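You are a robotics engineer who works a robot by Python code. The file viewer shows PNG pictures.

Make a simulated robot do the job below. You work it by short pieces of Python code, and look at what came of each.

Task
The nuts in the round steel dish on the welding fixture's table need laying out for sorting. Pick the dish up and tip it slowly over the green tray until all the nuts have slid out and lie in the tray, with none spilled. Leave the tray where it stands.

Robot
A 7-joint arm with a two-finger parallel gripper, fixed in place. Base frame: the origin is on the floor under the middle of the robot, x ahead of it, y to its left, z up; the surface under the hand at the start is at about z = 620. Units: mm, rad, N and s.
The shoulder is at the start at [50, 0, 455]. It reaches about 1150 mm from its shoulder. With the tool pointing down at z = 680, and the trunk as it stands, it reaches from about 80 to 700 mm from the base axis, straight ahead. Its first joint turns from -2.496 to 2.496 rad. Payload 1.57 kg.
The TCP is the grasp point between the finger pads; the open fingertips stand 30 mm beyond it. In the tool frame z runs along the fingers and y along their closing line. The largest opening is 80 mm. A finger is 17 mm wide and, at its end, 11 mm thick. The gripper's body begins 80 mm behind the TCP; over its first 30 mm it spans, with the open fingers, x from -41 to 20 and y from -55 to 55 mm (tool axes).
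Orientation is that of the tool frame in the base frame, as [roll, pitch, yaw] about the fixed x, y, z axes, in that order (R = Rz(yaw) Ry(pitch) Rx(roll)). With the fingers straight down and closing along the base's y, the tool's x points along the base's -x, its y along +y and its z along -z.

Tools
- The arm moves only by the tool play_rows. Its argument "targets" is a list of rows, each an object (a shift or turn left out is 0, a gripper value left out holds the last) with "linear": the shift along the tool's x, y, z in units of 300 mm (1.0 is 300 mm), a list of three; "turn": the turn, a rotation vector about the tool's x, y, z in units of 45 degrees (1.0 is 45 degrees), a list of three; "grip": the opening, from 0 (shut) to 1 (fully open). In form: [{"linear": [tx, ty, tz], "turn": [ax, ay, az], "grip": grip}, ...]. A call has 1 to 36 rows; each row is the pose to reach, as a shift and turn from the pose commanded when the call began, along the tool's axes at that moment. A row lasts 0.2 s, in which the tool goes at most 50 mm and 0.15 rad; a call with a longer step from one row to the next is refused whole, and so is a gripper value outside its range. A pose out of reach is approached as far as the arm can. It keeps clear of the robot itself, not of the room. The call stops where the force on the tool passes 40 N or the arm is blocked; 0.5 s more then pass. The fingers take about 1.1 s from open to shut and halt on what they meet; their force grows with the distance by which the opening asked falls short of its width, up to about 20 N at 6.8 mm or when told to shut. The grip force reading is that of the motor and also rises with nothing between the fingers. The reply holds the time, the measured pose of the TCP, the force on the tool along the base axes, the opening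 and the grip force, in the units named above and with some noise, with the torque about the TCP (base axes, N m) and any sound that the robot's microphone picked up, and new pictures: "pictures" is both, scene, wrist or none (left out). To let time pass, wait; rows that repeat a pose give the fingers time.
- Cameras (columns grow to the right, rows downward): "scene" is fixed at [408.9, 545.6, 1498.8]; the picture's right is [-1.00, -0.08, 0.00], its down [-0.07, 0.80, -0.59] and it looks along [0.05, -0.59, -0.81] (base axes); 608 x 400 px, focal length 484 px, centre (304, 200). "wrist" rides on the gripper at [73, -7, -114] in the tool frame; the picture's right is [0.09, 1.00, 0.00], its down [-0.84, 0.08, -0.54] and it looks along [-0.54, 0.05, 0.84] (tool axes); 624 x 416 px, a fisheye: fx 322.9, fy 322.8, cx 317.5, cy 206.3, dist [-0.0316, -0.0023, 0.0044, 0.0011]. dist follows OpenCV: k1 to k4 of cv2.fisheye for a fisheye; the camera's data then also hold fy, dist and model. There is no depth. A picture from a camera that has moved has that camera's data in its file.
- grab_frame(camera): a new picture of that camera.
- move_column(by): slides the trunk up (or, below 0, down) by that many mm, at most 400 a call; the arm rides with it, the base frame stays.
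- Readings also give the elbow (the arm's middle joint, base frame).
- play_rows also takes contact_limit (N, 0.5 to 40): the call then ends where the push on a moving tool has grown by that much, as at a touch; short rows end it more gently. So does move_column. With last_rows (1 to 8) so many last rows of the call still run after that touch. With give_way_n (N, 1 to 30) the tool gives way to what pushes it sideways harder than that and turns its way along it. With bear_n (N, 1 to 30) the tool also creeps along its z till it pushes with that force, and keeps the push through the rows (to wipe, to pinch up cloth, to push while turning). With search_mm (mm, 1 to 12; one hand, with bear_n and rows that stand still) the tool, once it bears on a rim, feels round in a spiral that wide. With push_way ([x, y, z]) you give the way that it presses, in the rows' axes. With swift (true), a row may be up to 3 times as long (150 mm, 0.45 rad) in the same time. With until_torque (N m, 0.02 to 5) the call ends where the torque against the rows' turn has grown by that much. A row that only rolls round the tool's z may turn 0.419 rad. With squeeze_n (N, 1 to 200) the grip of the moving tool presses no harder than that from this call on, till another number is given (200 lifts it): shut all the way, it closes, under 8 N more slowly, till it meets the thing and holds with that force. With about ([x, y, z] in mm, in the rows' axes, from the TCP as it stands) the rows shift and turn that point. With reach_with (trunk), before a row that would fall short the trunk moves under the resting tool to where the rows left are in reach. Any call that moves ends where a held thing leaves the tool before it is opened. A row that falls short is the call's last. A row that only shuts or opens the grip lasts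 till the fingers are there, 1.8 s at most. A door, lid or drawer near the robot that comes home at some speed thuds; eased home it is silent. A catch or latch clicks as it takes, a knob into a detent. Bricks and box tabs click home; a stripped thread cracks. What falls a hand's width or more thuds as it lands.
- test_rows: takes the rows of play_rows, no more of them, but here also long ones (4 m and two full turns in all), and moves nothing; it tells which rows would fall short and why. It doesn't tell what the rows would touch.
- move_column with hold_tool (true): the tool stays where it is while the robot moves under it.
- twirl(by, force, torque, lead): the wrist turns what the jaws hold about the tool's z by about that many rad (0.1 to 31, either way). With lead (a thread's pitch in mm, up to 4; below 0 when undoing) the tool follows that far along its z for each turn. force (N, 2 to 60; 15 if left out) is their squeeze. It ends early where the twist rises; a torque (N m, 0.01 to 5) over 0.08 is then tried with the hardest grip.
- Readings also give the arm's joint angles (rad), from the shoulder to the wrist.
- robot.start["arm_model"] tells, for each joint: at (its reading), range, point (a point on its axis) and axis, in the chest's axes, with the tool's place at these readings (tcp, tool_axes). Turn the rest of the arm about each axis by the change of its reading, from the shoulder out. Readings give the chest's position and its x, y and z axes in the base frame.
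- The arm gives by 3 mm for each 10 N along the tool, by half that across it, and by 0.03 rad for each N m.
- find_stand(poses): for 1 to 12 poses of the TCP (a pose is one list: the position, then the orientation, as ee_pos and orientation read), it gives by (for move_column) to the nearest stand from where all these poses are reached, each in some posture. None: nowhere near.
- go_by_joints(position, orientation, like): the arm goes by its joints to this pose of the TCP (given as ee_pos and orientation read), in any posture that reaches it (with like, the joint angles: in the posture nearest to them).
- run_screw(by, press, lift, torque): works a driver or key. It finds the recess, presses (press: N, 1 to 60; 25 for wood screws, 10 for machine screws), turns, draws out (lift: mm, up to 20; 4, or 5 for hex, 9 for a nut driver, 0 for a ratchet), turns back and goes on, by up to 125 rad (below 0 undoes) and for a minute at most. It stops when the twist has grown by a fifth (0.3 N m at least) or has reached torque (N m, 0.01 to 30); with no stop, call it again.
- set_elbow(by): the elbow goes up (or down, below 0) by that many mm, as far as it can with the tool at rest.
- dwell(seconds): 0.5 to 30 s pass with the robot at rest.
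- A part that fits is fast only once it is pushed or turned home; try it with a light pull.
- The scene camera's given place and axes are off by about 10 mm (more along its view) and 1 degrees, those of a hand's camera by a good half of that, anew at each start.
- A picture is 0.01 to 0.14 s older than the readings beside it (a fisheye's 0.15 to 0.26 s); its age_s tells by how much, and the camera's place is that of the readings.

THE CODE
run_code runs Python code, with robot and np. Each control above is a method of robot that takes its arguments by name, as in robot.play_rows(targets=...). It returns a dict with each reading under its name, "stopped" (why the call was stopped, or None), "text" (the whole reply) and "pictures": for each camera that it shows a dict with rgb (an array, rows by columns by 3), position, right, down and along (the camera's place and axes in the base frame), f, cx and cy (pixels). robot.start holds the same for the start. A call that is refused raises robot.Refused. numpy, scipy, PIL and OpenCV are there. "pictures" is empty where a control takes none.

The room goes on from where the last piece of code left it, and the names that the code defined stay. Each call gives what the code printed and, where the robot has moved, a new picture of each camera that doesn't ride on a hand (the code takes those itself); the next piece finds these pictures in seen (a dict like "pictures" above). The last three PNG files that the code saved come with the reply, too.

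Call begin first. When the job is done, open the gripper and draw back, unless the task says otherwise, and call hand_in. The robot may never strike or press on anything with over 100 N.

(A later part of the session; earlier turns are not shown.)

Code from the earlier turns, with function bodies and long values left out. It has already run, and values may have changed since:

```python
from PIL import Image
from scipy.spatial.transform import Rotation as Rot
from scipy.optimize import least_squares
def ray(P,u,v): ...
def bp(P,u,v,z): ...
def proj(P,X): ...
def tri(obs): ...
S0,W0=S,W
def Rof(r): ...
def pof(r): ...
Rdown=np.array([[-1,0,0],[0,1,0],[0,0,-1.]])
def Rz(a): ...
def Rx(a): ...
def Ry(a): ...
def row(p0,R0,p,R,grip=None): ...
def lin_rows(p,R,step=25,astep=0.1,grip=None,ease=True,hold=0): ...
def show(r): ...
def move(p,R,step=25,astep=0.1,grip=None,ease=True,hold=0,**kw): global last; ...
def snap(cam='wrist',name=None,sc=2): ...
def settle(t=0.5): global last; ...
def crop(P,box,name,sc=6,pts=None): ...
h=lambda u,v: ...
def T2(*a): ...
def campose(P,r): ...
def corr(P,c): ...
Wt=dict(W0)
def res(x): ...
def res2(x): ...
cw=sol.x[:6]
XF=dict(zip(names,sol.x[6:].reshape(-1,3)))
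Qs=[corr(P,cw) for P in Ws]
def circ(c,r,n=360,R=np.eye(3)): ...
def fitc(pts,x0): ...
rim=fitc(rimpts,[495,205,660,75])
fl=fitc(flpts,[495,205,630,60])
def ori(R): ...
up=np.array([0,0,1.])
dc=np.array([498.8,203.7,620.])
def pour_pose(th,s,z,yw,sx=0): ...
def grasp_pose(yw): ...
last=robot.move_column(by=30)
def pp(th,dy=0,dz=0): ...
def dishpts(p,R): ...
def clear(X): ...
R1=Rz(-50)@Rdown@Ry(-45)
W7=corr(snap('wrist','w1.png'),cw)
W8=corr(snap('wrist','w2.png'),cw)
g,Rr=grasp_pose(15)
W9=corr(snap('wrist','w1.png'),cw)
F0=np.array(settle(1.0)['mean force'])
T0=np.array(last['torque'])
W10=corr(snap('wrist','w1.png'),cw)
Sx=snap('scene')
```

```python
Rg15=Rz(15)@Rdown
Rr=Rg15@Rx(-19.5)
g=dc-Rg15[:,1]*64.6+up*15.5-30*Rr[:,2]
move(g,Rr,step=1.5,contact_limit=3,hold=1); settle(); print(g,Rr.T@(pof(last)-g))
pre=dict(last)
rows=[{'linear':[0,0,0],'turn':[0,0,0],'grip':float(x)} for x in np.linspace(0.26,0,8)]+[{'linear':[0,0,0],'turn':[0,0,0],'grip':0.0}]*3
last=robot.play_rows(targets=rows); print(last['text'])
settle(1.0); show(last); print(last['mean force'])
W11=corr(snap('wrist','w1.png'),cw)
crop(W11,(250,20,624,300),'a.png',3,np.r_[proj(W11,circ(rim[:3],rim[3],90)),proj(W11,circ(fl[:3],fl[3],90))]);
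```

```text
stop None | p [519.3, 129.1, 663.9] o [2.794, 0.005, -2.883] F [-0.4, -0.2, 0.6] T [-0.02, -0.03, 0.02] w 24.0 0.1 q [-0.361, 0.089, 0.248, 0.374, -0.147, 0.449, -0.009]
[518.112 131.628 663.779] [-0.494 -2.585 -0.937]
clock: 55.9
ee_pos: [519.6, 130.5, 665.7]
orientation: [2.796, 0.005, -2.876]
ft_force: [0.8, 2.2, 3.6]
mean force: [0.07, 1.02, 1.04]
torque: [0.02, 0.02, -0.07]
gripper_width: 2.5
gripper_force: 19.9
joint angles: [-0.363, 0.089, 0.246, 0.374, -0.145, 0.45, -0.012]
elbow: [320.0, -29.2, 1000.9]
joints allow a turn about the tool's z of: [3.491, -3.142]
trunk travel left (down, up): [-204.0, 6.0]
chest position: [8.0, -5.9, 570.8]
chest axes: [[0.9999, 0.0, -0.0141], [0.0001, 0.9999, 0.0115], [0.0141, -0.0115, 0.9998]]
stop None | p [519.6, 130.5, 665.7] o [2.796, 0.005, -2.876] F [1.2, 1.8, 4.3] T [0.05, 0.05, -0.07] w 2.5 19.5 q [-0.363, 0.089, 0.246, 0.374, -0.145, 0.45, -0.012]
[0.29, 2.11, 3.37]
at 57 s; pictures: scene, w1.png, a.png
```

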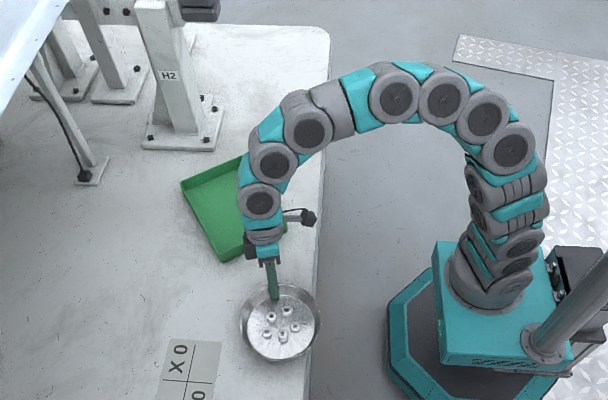

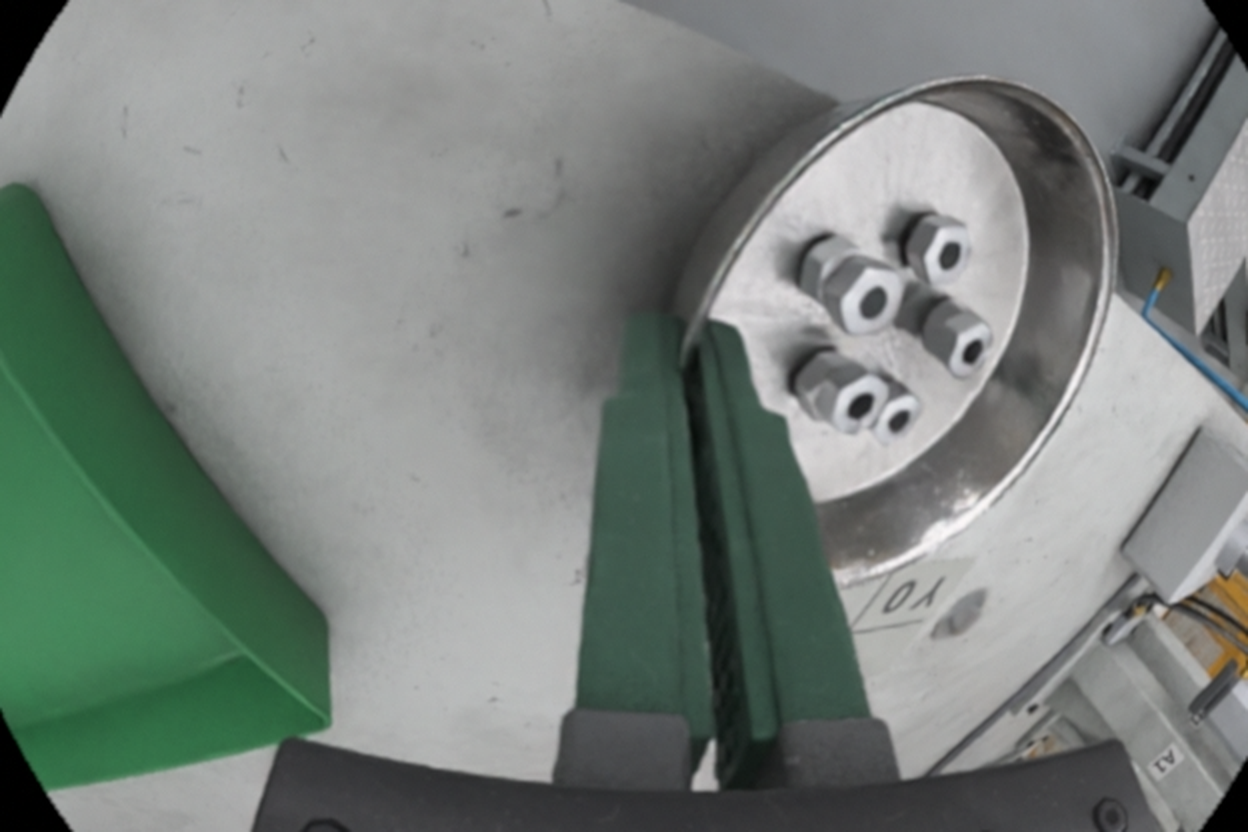

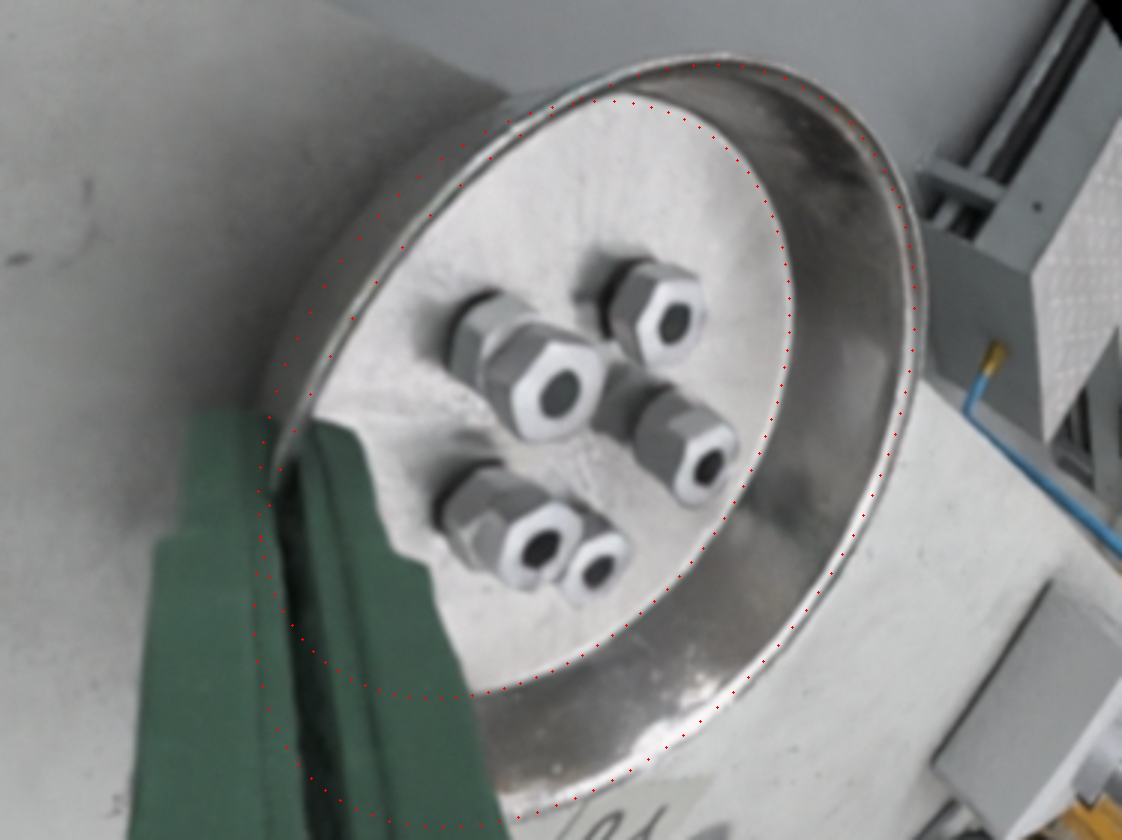

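```python
pG,RG=pof(last),Rof(last)
move(pG+up*20,RG,step=2.0,hold=2); settle(2.0); print(last['mean force'],last['torque'],last['gripper_width'])
W12=corr(snap('wrist','w1.png'),cw)
def fit_dish(P,p,R,rimp,flp,x0=None):
    pass
def dish_model(c,Rd): return np.r_[circ(c,73.8,90,Rd),circ(c-Rd[:,2]*26.8,63.2,90,Rd)]
p,R=pof(last),Rof(last)
c_t=RG.T@(np.array([498.8,203.7,659.6])-pG); D_t=RG.T@Rz(15)
crop(W12,(250,20,624,300),'a.png',3,proj(W12,dish_model(p+R@c_t,R@D_t)));
```

```text
stop None | p [516.8, 132.2, 682.7] o [2.808, 0.004, -2.878] F [0.5, -0.1, -0.3] T [-0.22, -0.03, 0.03] w 2.5 19.8 q [-0.374, 0.086, 0.236, 0.363, -0.134, 0.466, 0.0]
[0.16, -0.29, 0.11] [-0.23, -0.11, 0.0] 2.5
at 63 s; pictures: scene, w1.png, a.png
```

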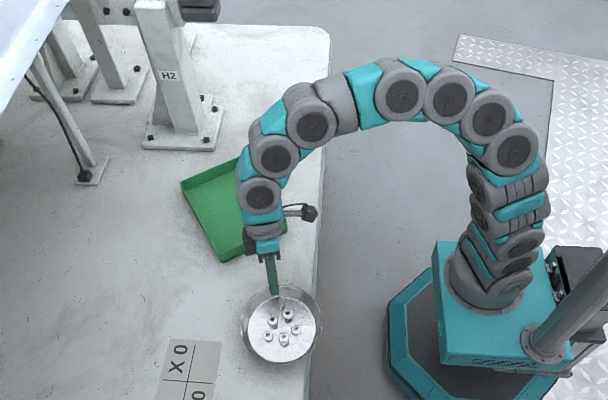

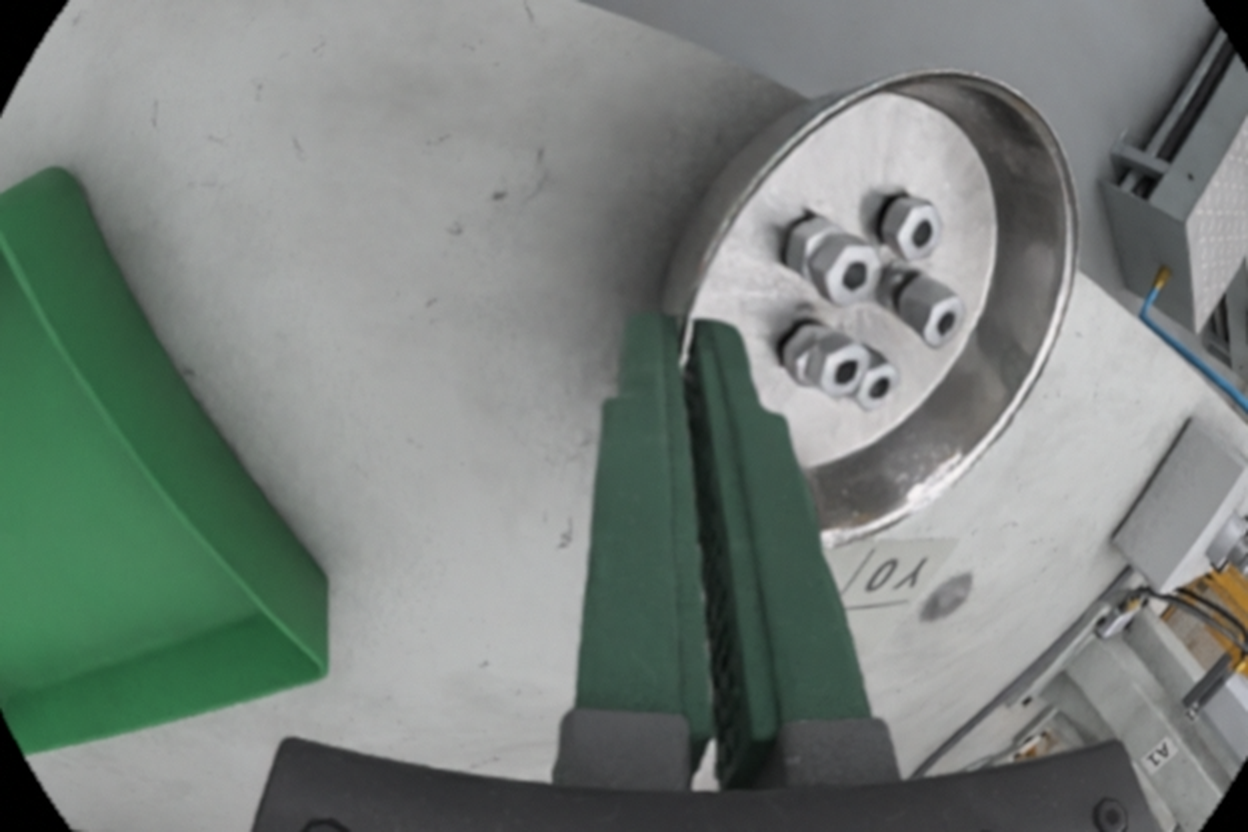

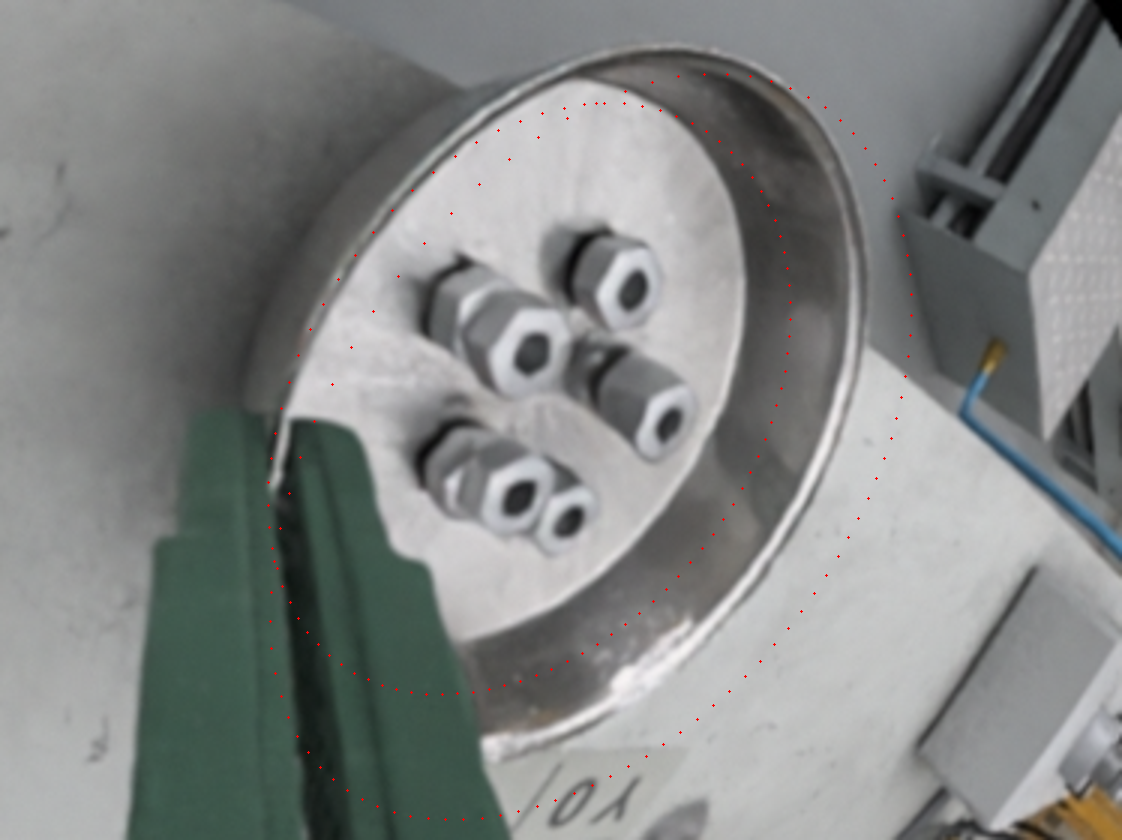

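```python
from scipy.spatial import cKDTree
def fit_dish(P,rimp,flp,c0,Rd0,rr=73.8):
    rimp=np.array(rimp,float);flp=np.array(flp,float)
    def model(x):
        Rd=Rd0@Rot.from_rotvec([x[3],x[4],0]).as_matrix(); return c0+x[:3],Rd
    def d2(C,pts):
        t=cKDTree(C); d,i=t.query(pts); T=C[(i+1)%len(C)]-C[i-1]; T/=np.linalg.norm(T,axis=1)[:,None]
        e=pts-C[i]; return e[:,0]*T[:,1]-e[:,1]*T[:,0]
    def f(x):
        c,Rd=model(x)
        return np.r_[d2(proj(P,circ(c,rr,720,Rd)),rimp),d2(proj(P,circ(c-Rd[:,2]*26.8,63.2,720,Rd)),flp)]
    s=least_squares(f,np.zeros(5),x_scale=[1,1,1,.01,.01],diff_step=None,loss='soft_l1')
    c,Rd=model(s.x); print('fit c',c,'normal',Rd[:,2],'x',s.x[:3],np.degrees(s.x[3:]),'rms',s.fun.std()); return c,Rd
cc=lambda L:[((u+.5)/3-.5+250,(v+.5)/3-.5+20) for u,v in L]
rim12=cc([(275,470),(300,352),(360,252),(450,148),(560,68),(660,43),(760,64),(840,155),(868,280),(855,400),(800,530),(720,635),(600,725),(500,760)])
fl12=cc([(600,80),(680,112),(730,190),(745,290),(730,395),(680,490),(600,575),(520,620),(470,638)])
c12,Rd12=fit_dish(W12,rim12,fl12,p+R@c_t,R@D_t)
rim11=cc([(275,480),(310,388),(380,275),(480,158),(600,78),(720,53),(820,83),(900,175),(927,300),(912,430),(860,555),(780,660),(660,760),(530,820)])
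fl11=cc([(640,92),(720,130),(775,210),(794,310),(778,420),(725,530),(640,620),(550,672),(480,692)])
c11,Rd11=fit_dish(W11,rim11,fl11,pG+RG@c_t,RG@D_t)
print('in tool',R.T@(c12-p),RG.T@(c11-pG))
for c,Rd,pp_,RR in ((c11,Rd11,pG,RG),(c12,Rd12,p,R)):
    C=(circ(c,73,720,Rd)-pp_)@RR; k=np.argmin(np.abs(C[:,0])+1000*(C[:,1]>60)); print('rim at grip',C[k])
    for r_ in (30,45,60): print(r_,circ(c-Rd[:,2]*39.5,r_,90,Rd)[:,2].min())
crop(W12,(250,20,624,300),'a.png',3,proj(W12,dish_model(c12,Rd12)));
print(settle(2.0)['text'])
W13=corr(snap('wrist'),cw); crop(W13,(250,20,624,300),'b.png',3,proj(W13,dish_model(c12,Rd12)));
```

```text
fit c [493.265 206.561 662.885] normal [-0.013  0.043  0.999] x [ -3.4     1.496 -13.003] [-1.898 -0.147] rms 1.3320482394731619
fit c [496.949 201.286 662.617] normal [-0.002 -0.01   1.   ] x [-1.851 -2.414  3.017] [ 0.511 -0.237] rms 1.1670961904837576
in tool [ 3.832 67.477 44.55 ] [ 3.292 68.82  28.038]
rim at grip [-0.25  -0.001  3.952]
30 622.8240914728916
45 622.6767350325337
60 622.5293785921758
rim at grip [ 0.279 -0.273 17.6  ]
30 622.0711622597611
45 621.3939929992066
60 620.7168237386522
clock: 65.1
ee_pos: [517.3, 131.9, 682.9]
orientation: [2.808, 0.004, -2.878]
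ft_force: [-0.1, -0.3, 0.6]
mean force: [-0.06, -0.24, 0.1]
torque: [-0.22, -0.06, 0.0]
gripper_width: 2.5
gripper_force: 19.9
joint angles: [-0.374, 0.086, 0.236, 0.361, -0.134, 0.468, 0.0]
elbow: [316.1, -25.6, 1009.2]
trunk travel left (down, up): [-204.0, 6.0]
chest position: [8.2, -5.9, 570.8]
chest axes: [[0.9999, 0.0, -0.0146], [0.0001, 0.9999, 0.0115], [0.0146, -0.0115, 0.9998]]
at 65 s; pictures: scene, a.png, b.png
```

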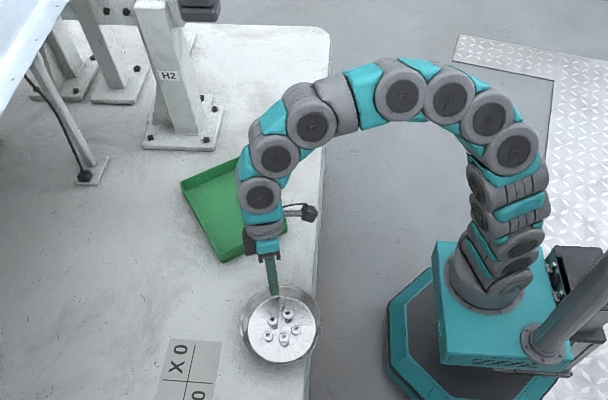

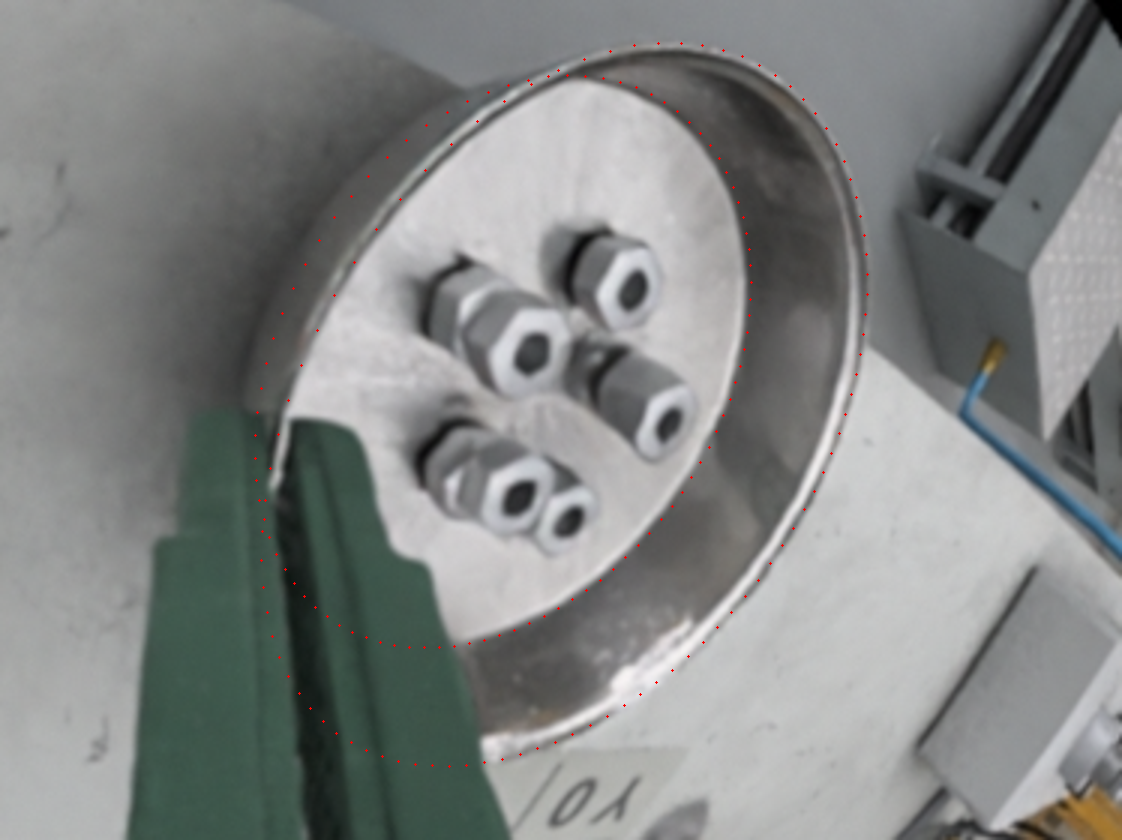

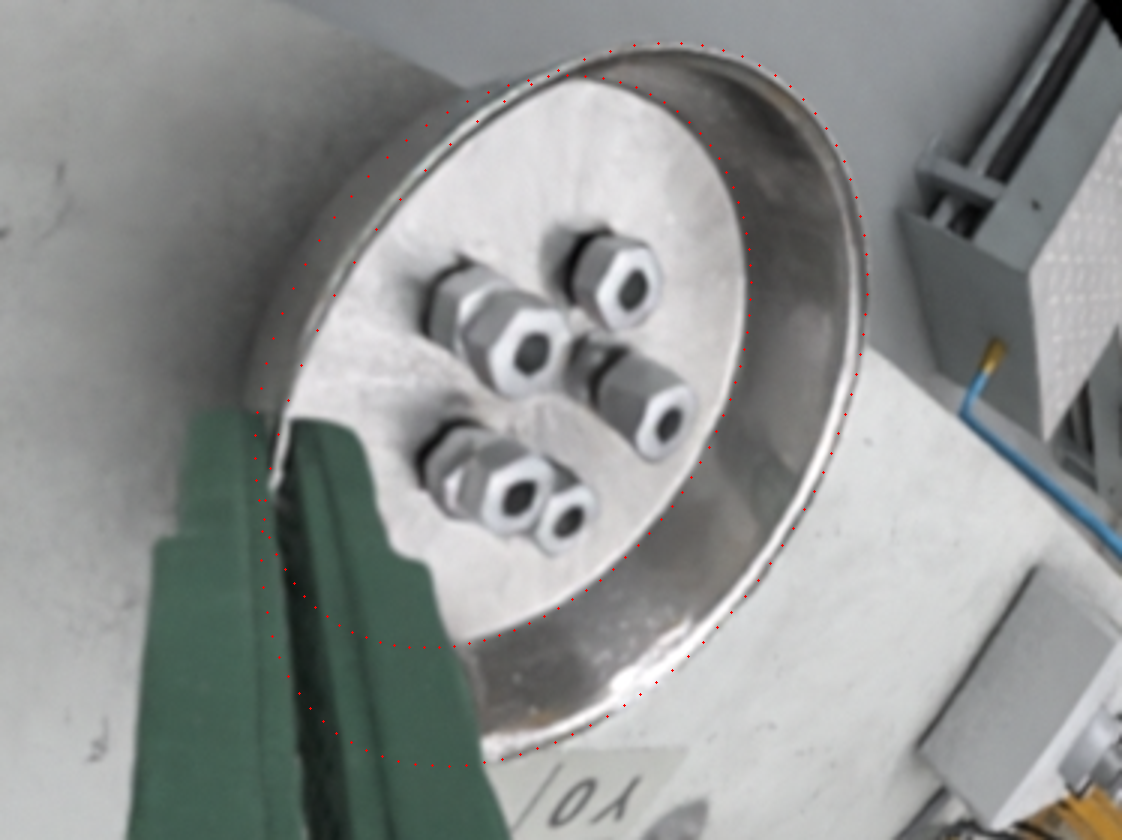

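```python
def avg(cam,n=4):
    Ps=[snap(cam) for i in range(n)]; P=dict(Ps[-1]); P['rgb']=np.mean([q['rgb'] for q in Ps],0).astype(np.uint8); return P
Sy=avg('scene')
a=crop(Sx,(230,260,330,375),None,7);b=crop(Sy,(230,260,330,375),None,7)
Image.fromarray(np.concatenate([a,b],1)).save('a.png')
a=crop(W11,(300,120,420,240),None,6);b=crop(W13,(300,120,420,240),None,6)
Image.fromarray(np.concatenate([a,b],1)).save('b.png')
Wtc=corr(Wt,cw)
for z in (30,20,10,0,-10): print(z,(proj(Wtc,np.array([8.5,-1.25,z]))-[300,120])*6,(proj(Wtc,np.array([8.5,1.25,z]))-[300,120])*6)
```

```text
30 [[225.668 222.963]] [[259.283 226.669]]
20 [[231.764 283.103]] [[267.578 286.978]]
10 [[238.609 351.924]] [[276.895 355.961]]
0 [[246.322 431.212]] [[287.396 435.391]]
-10 [[255.036 523.178]] [[299.267 527.459]]
at 65 s; pictures: a.png, b.png
```

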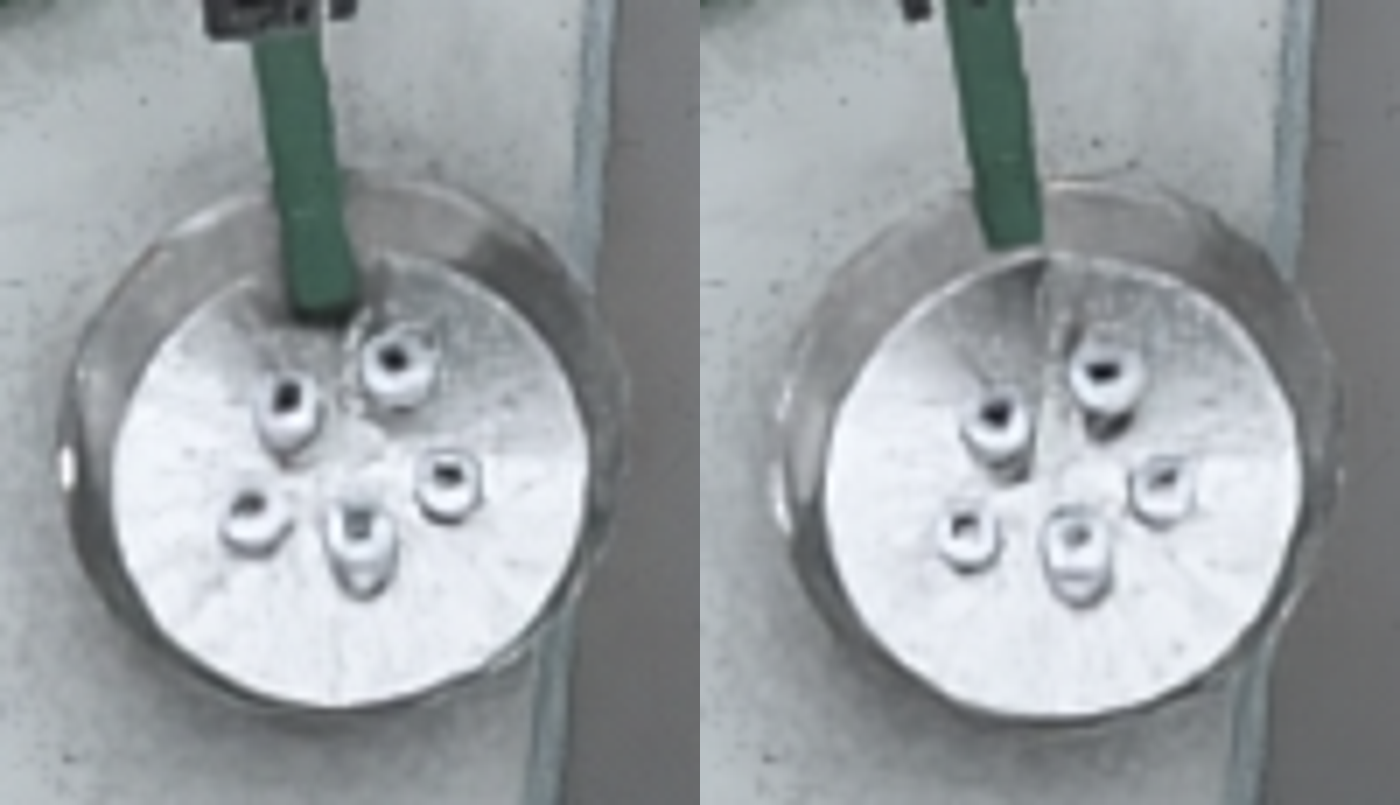

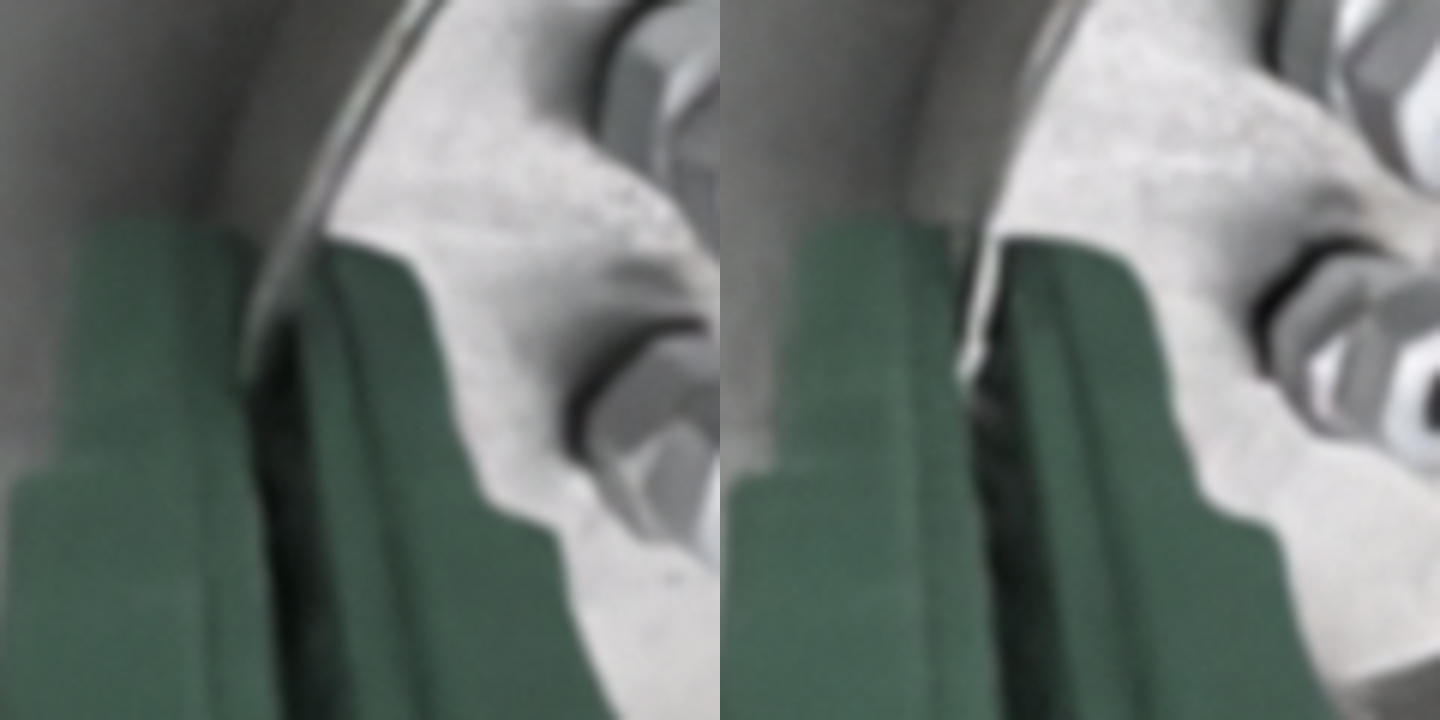

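```python
def rel(dp=(0,0,0),rv=(0,0,0),n=1,hold=0,grip=None,**kw):
    "shift in base axes, turn (base axes, rad) relative to commanded pose"
    global last
    R0=Rof(last); rows=[]
    for i in range(1,n+1):
        d={'linear':[float(x) for x in R0.T@np.array(dp,float)*i/n/300],'turn':[float(x) for x in R0.T@np.array(rv,float)*i/n/(np.pi/4)]}
        if grip is not None: d['grip']=float(grip)
        rows.append(d)
    last=robot.play_rows(targets=rows+[rows[-1]]*hold,**kw); brief(last); return last
known=('clock','ee_pos','orientation','ft_force','mean force','torque','gripper_','joint angles','elbow','trunk','chest','joints allow')
def brief(r):
    ex=[l for l in r['text'].split('\n') if not l.startswith(known)]
    print('t',r['clock'],'p',r['ee_pos'],'o',r['orientation'],'F',r['ft_force'],'mF',r.get('mean force'),'T',r['torque'],'w',r['gripper_width'],r['gripper_force'],ex if ex else '')
ims=[crop(W13,(300,20,570,290),None,2)]
for k in range(2):
    rel((0,0,2),n=3); brief(settle(1.0))
    P=corr(snap('wrist'),cw); ims.append(crop(P,(300,20,570,290),None,2,proj(W13,dish_model(c12,Rd12))))
Image.fromarray(np.concatenate(ims,1)).save('a.png'); W14=P
```

```text
t 66.1 p [516.6, 132.9, 685.1] o [2.808, 0.004, -2.878] F [-0.1, -0.6, 0.1] mF None T [-0.26, -0.06, 0.04] w 2.6 20.2 
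t 67.1 p [518.5, 131.9, 685.9] o [2.806, 0.005, -2.878] F [0.0, -0.1, -3.4] mF [0.14, -0.29, -3.6] T [-0.23, -0.06, 0.04] w 2.7 19.9 
t 67.9 p [517.9, 133.0, 688.7] o [2.807, 0.006, -2.88] F [0.1, 0.7, -2.2] mF None T [-0.26, -0.04, -0.01] w 2.7 20.0 
t 68.9 p [517.9, 133.0, 688.6] o [2.807, 0.006, -2.878] F [0.6, 0.1, -3.0] mF [-0.18, -0.45, -3.36] T [-0.24, -0.11, 0.01] w 2.7 20.2
at 69 s; pictures: scene, a.png
```

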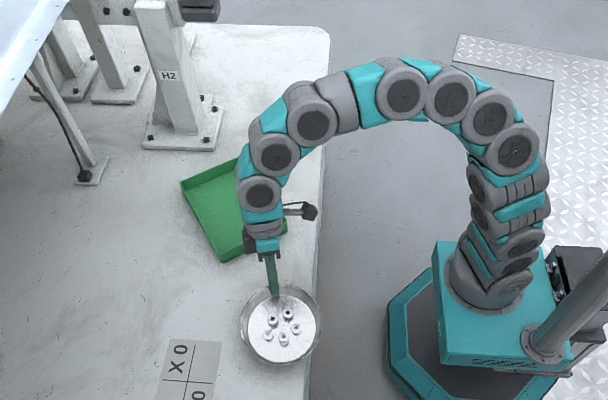

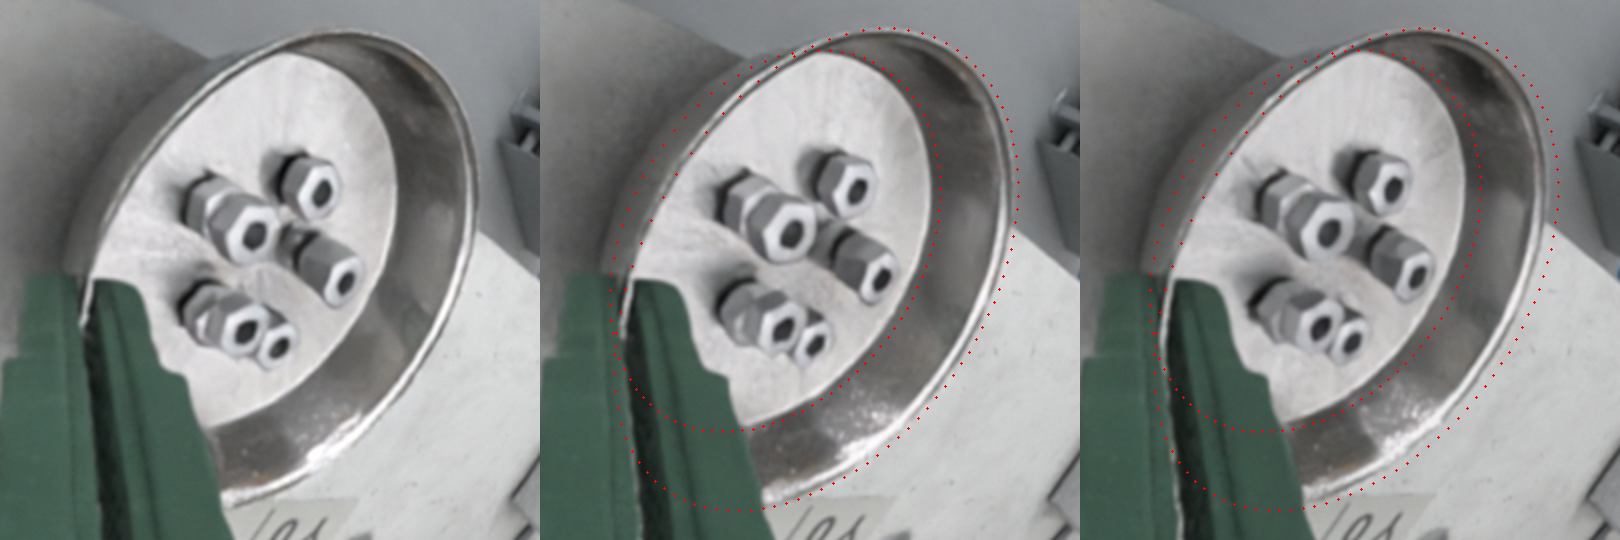

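```python
Pa=corr(snap('wrist'),cw); pa,Ra=pof(last),Rof(last)
brief(settle(3.0))
Pb=corr(snap('wrist'),cw)
crop(Pa,(250,20,624,300),'a.png',3);crop(Pb,(250,20,624,300),'b.png',3)
Sz=avg('scene',3)
a=crop(Sy,(230,260,330,375),None,7);b=crop(Sz,(230,260,330,375),None,7)
Image.fromarray(np.concatenate([a,b],1)).save('c.png')
```

```text
t 71.9 p [517.9, 133.0, 688.6] o [2.807, 0.006, -2.878] F [0.7, -0.4, -3.5] mF [-0.13, -0.2, -3.4] T [-0.25, -0.07, -0.03] w 2.7 20.1
at 72 s; pictures: scene, a.png, b.png, c.png
```

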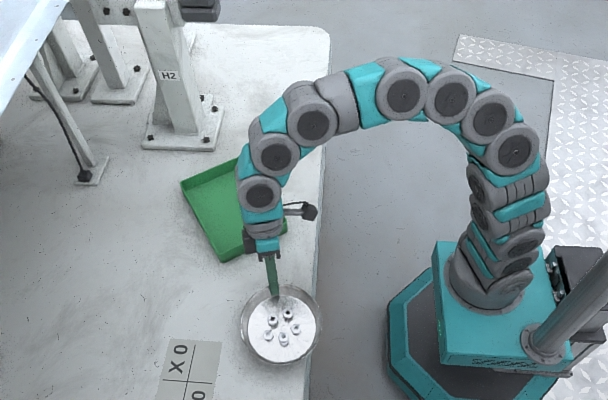

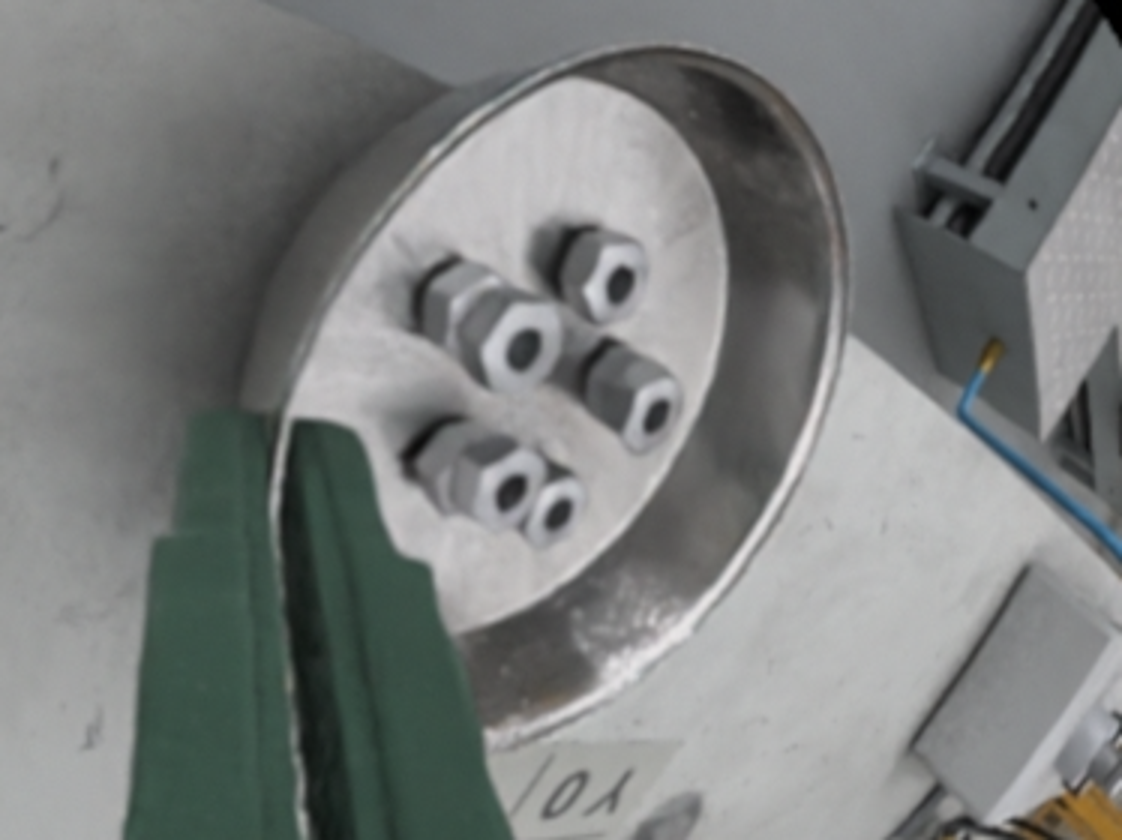

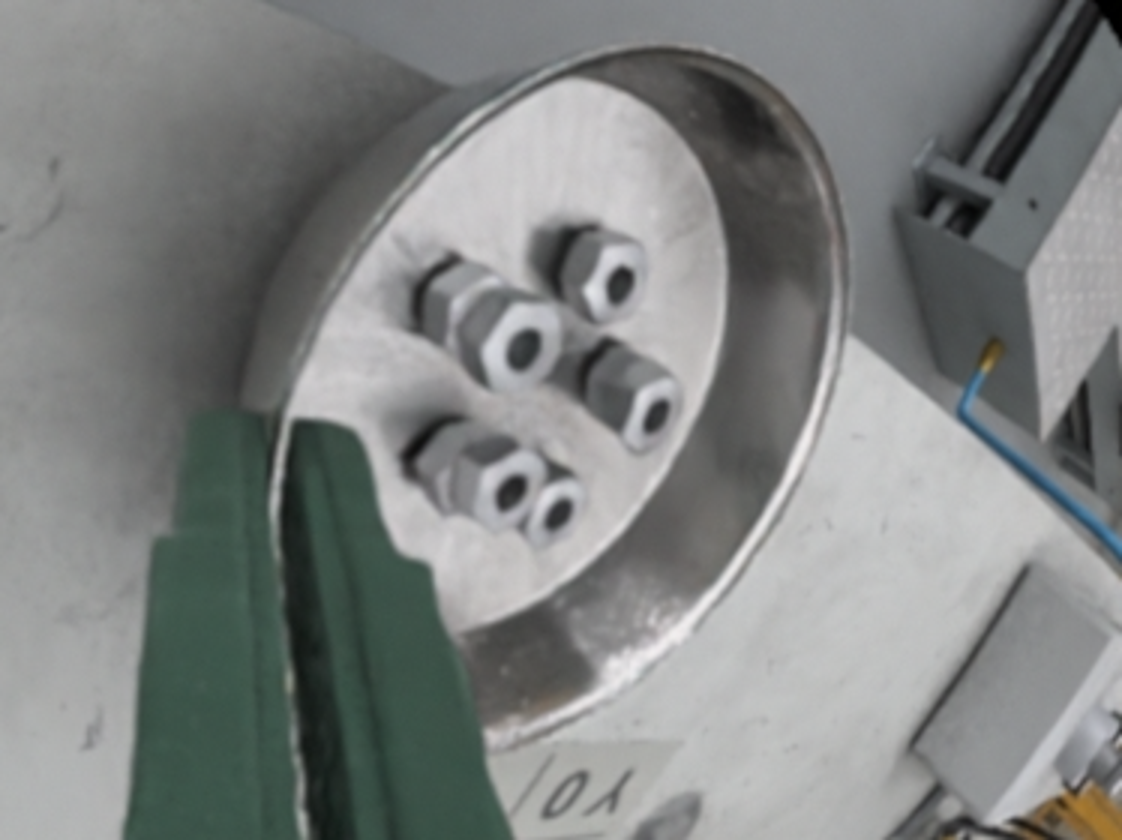

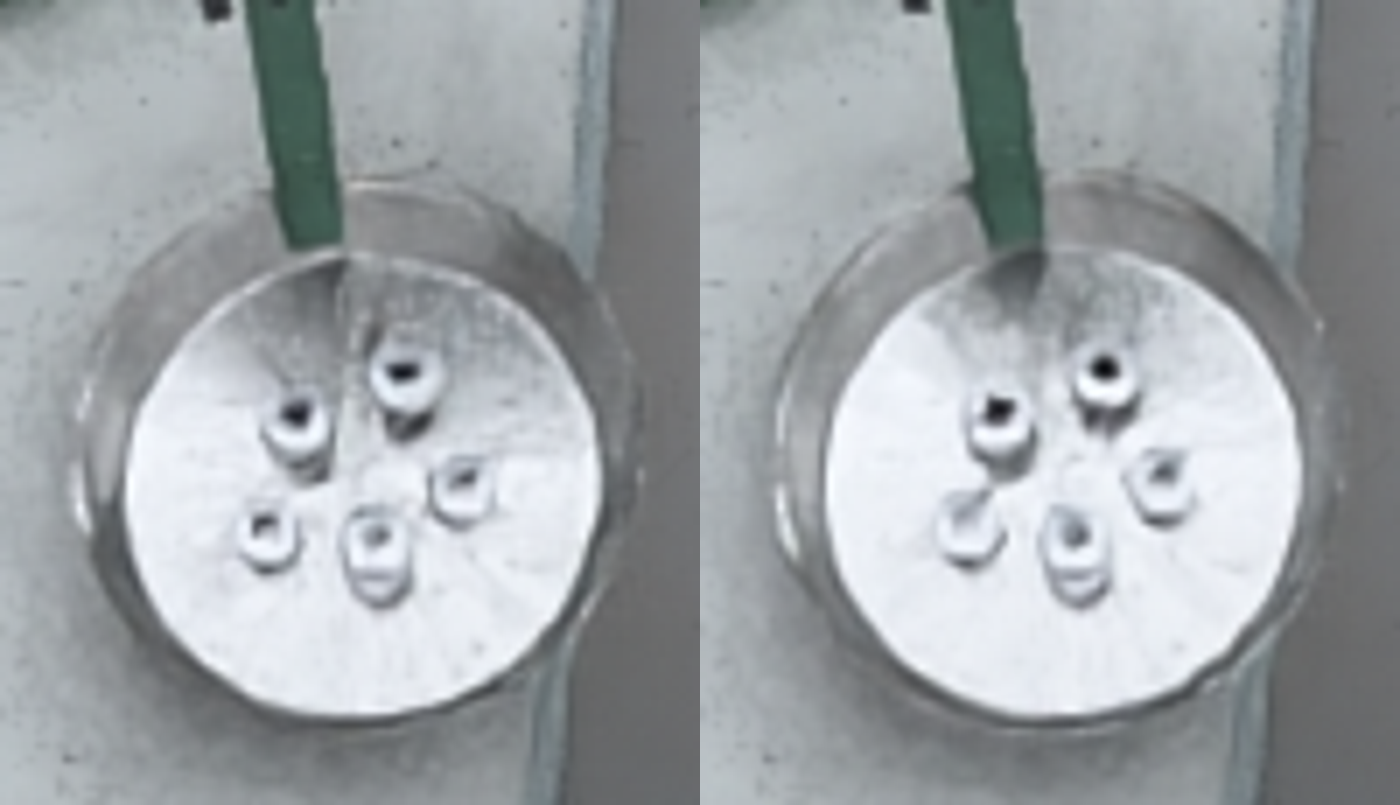

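```python
nutsD=np.array([XF[k] for k in ('n1','n2','n3','n4','n5')])-np.array([498.8,203.7,659.6]); nutsD=nutsD@Rz(15)
def fit2(P,rimp,flp,nutp,c0,Rd0,rr=73.8,hh=26.8,fr=63.2):
    rimp=np.array(rimp,float);flp=np.array(flp,float)
    def model(x): return c0+x[:3],Rd0@Rot.from_rotvec(x[3:6]/100).as_matrix()
    def d2(C,pts):
        t=cKDTree(C); d,i=t.query(pts); T=C[(i+1)%len(C)]-C[i-1]; T/=np.linalg.norm(T,axis=1)[:,None]
        e=pts-C[i]; return e[:,0]*T[:,1]-e[:,1]*T[:,0]
    def f(x):
        c,Rd=model(x)
        r=np.r_[d2(proj(P,circ(c,rr,720,Rd)),rimp),d2(proj(P,circ(c-Rd[:,2]*hh,fr,720,Rd)),flp)]
        if nutp is not None: r=np.r_[r,(proj(P,c+nutsD@Rd.T)-nutp).ravel()]
        else: r=np.r_[r,x[5]]
        return r
    s=least_squares(f,np.zeros(6),loss='soft_l1')
    c,Rd=model(s.x); print('fit c',c,'normal',Rd[:,2],'rms',s.fun.std()); return c,Rd,s.fun
rim10=cc([(275,545),(295,468),(350,355),(430,245),(520,150),(620,92),(720,72),(810,100),(880,190),(903,310),(890,420),(830,560),(740,680),(620,765)])
fl10=cc([(640,113),(710,150),(755,220),(772,320),(755,430),(700,540),(620,620),(560,660),(360,690),(300,645)])
n10=cc([(557,402),(662,332),(694,472),(583,578),(535,552)])
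n11=cc([(561,393),(674,323),(710,466),(599,570),(542,548)])
n12=cc([(533,354),(633,289),(669,425),(570,519),(520,496)])
rim15=cc([(277,450),(298,360),(350,262),(440,150),(550,72),(655,43),(750,65),(820,150),(849,280),(838,390),(785,515),(700,628),(600,705),(500,748)])
fl15=cc([(575,78),(650,105),(705,175),(727,280),(713,385),(665,485),(590,565),(520,608),(460,632)])
n15=cc([(525,349),(620,285),(657,415),(557,512),(512,490)])
c0=np.array([498.8,203.7,659.6])
def toolpose(P):
    M=np.c_[P['right'],P['down'],P['along']]; Mc=np.c_[Wtc['right'],Wtc['down'],Wtc['along']]
    R=M@np.linalg.inv(Mc); return P['position']-R@Wtc['position'],R
for rr,hh in ((73.8,26.8),(73.2,28.5)):
  for nm,P,a,b,n in (('10',W10,rim10,fl10,n10),('11',W11,rim11,fl11,n11),('12',W12,rim12,fl12,n12),('15',Pb,rim15,fl15,n15)):
    c,Rd,fr_=fit2(P,a,b,n,c0,Rz(15),rr,hh)
    p_,R_=toolpose(P)
    C=(circ(c,rr-1,720,Rd)-p_)@R_; k=np.argmin(np.abs(C[:,0])+1000*(C[:,1]>60)); 
    nt=R_.T@Rd[:,2]
    print(nm,'rim at grip',C[k],'lean',np.degrees(np.arctan2(nt[1],-nt[2])),'roll',np.degrees(np.arcsin(nt[0])))
c15,Rd15=c,Rd
crop(Pb,(250,20,624,300),'a.png',3,proj(Pb,np.r_[dish_model(c15,Rd15),c15+nutsD@Rd15.T]));
```

```text
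fit c [498.056 203.271 661.763] normal [-0.004 -0.002  1.   ] rms 1.0755740851042028
10 rim at grip [0.256 0.742 4.3  ] lean 21.724828216236933 roll 0.13676151134957745
fit c [497.041 201.326 662.311] normal [-0.002 -0.009  1.   ] rms 1.0973802594462507
11 rim at grip [ 0.029 -1.15   3.058] lean 19.272873681563656 roll -0.03569521776972112
fit c [493.544 206.258 662.986] normal [-0.01   0.044  0.999] rms 1.227661479210384
12 rim at grip [ 0.276  0.074 17.887] lean 21.801611146368746 roll -0.3498241653918287
fit c [493.508 208.953 662.649] normal [-0.024  0.069  0.997] rms 1.0604070320199415
15 rim at grip [-0.069  0.493 20.612] lean 23.337273105700152 roll 0.036815241741821596
fit c [497.843 202.548 662.546] normal [-0.009 -0.012  1.   ] rms 1.032318522152842
10 rim at grip [-0.198  0.775  4.092] lean 21.263933020823696 roll 0.5024808239613223
fit c [496.828 200.899 662.828] normal [-0.004 -0.021  1.   ] rms 0.8895070601748476
11 rim at grip [ 0.097 -0.996  3.409] lean 18.624333524073183 roll 0.25995884374088357
fit c [493.302 205.853 663.565] normal [-0.013  0.032  0.999] rms 1.0039904155588792
12 rim at grip [ 0.077  0.25  18.178] lean 21.178499976248823 roll 0.007885423885406893
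fit c [493.287 208.7   663.062] normal [-0.027  0.057  0.998] rms 0.8707387218883959
15 rim at grip [ 0.074  0.706 21.11 ] lean 22.712058339089786 roll 0.39753697303286645
at 72 s; pictures: a.png
```

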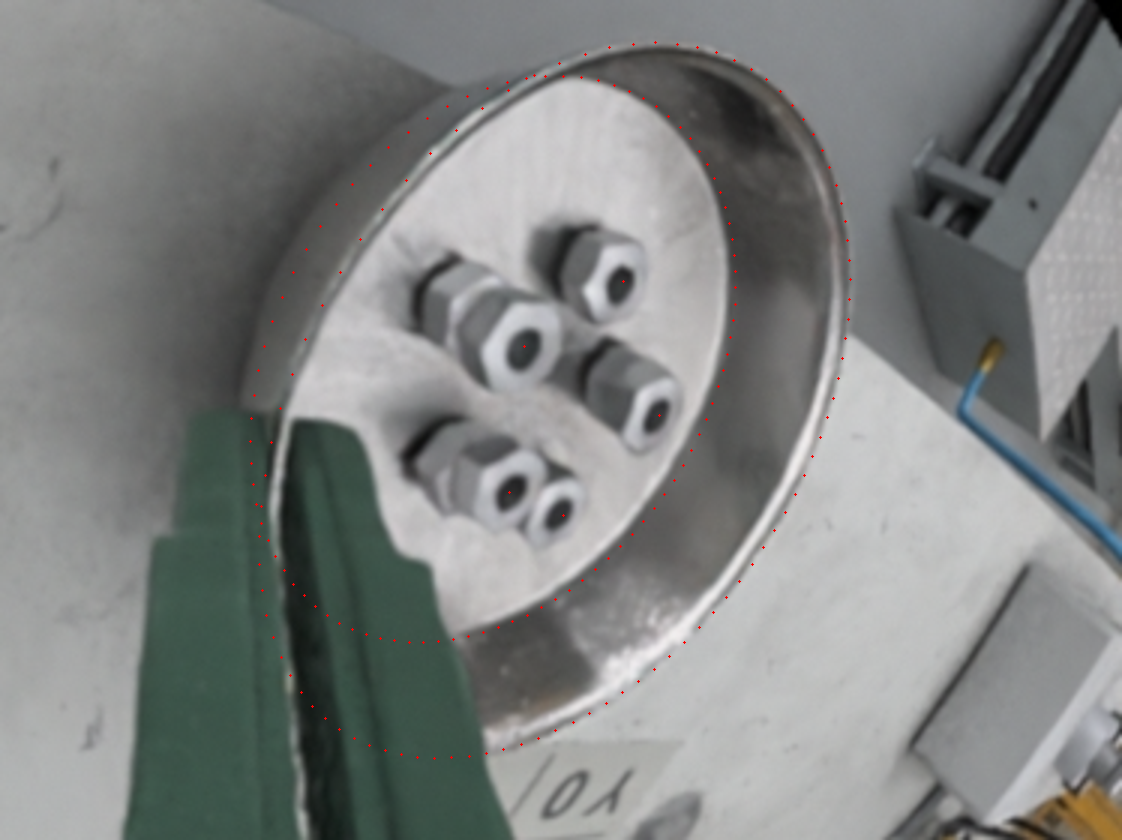

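```python
ims=[]
for k in range(6):
    rel((0,0,-1.5),n=2); brief(settle(0.7))
    P=corr(snap('wrist'),cw); ims.append(crop(P,(300,20,570,290),None,2,proj(Pb,dish_model(c15,Rd15))))
    if last['mean force'][2]>1.0: break
while len(ims)<6: ims.append(ims[0]*0)
Image.fromarray(np.concatenate([np.concatenate(ims[:3],1),np.concatenate(ims[3:],1)],0)).save('a.png')
```

```text
t 72.6 p [517.9, 131.6, 685.5] o [2.806, 0.004, -2.877] F [0.3, -0.5, -3.4] mF None T [-0.24, -0.08, 0.02] w 3.1 19.6 
t 73.3 p [517.8, 131.6, 685.6] o [2.806, 0.006, -2.878] F [-0.4, 0.8, -3.8] mF [-0.18, -0.12, -3.38] T [-0.25, -0.08, 0.03] w 3.1 20.5 
t 74.1 p [517.9, 131.8, 682.8] o [2.805, 0.005, -2.878] F [0.2, 0.2, -3.9] mF None T [-0.25, -0.06, 0.0] w 2.6 19.6 
t 74.8 p [517.7, 131.8, 682.9] o [2.806, 0.006, -2.878] F [-0.6, 0.2, -2.4] mF [-0.06, -0.53, -3.68] T [-0.23, -0.1, 0.02] w 2.6 20.1 
t 75.4 p [518.1, 131.0, 682.8] o [2.805, 0.004, -2.881] F [-0.5, -0.7, -3.9] mF None T [-0.23, -0.07, 0.0] w 2.6 19.9 
t 76.1 p [518.2, 131.1, 682.8] o [2.806, 0.005, -2.88] F [-0.3, 0.0, -3.6] mF [0.06, -0.03, -3.41] T [-0.27, -0.08, -0.05] w 2.6 19.8 
t 76.8 p [517.3, 130.7, 680.5] o [2.802, 0.007, -2.881] F [1.3, -0.1, -2.8] mF None T [-0.21, -0.09, -0.06] w 2.4 19.7 
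t 77.5 p [517.4, 130.8, 680.5] o [2.804, 0.006, -2.882] F [0.1, -0.6, -3.0] mF [0.31, -0.32, -2.92] T [-0.16, -0.07, -0.02] w 2.4 20.0 
t 78.2 p [517.1, 130.6, 680.1] o [2.802, 0.007, -2.882] F [0.7, -0.2, -3.2] mF None T [-0.14, -0.11, -0.11] w 2.4 20.3 
t 78.9 p [517.1, 130.6, 680.1] o [2.802, 0.007, -2.881] F [-0.2, -0.4, -1.9] mF [0.86, -0.01, -2.88] T [-0.15, -0.1, -0.08] w 2.4 19.9 
t 79.4 p [518.2, 131.3, 678.9] o [2.8, 0.006, -2.876] F [1.1, 0.1, 1.6] mF None T [-0.04, -0.02, -0.03] w 2.4 19.9 
t 80.1 p [518.1, 131.3, 678.9] o [2.8, 0.006, -2.878] F [1.6, -1.4, 2.4] mF [1.5, 0.01, 2.17] T [-0.09, -0.14, -0.03] w 2.4 19.8
at 80 s; pictures: scene, a.png
```

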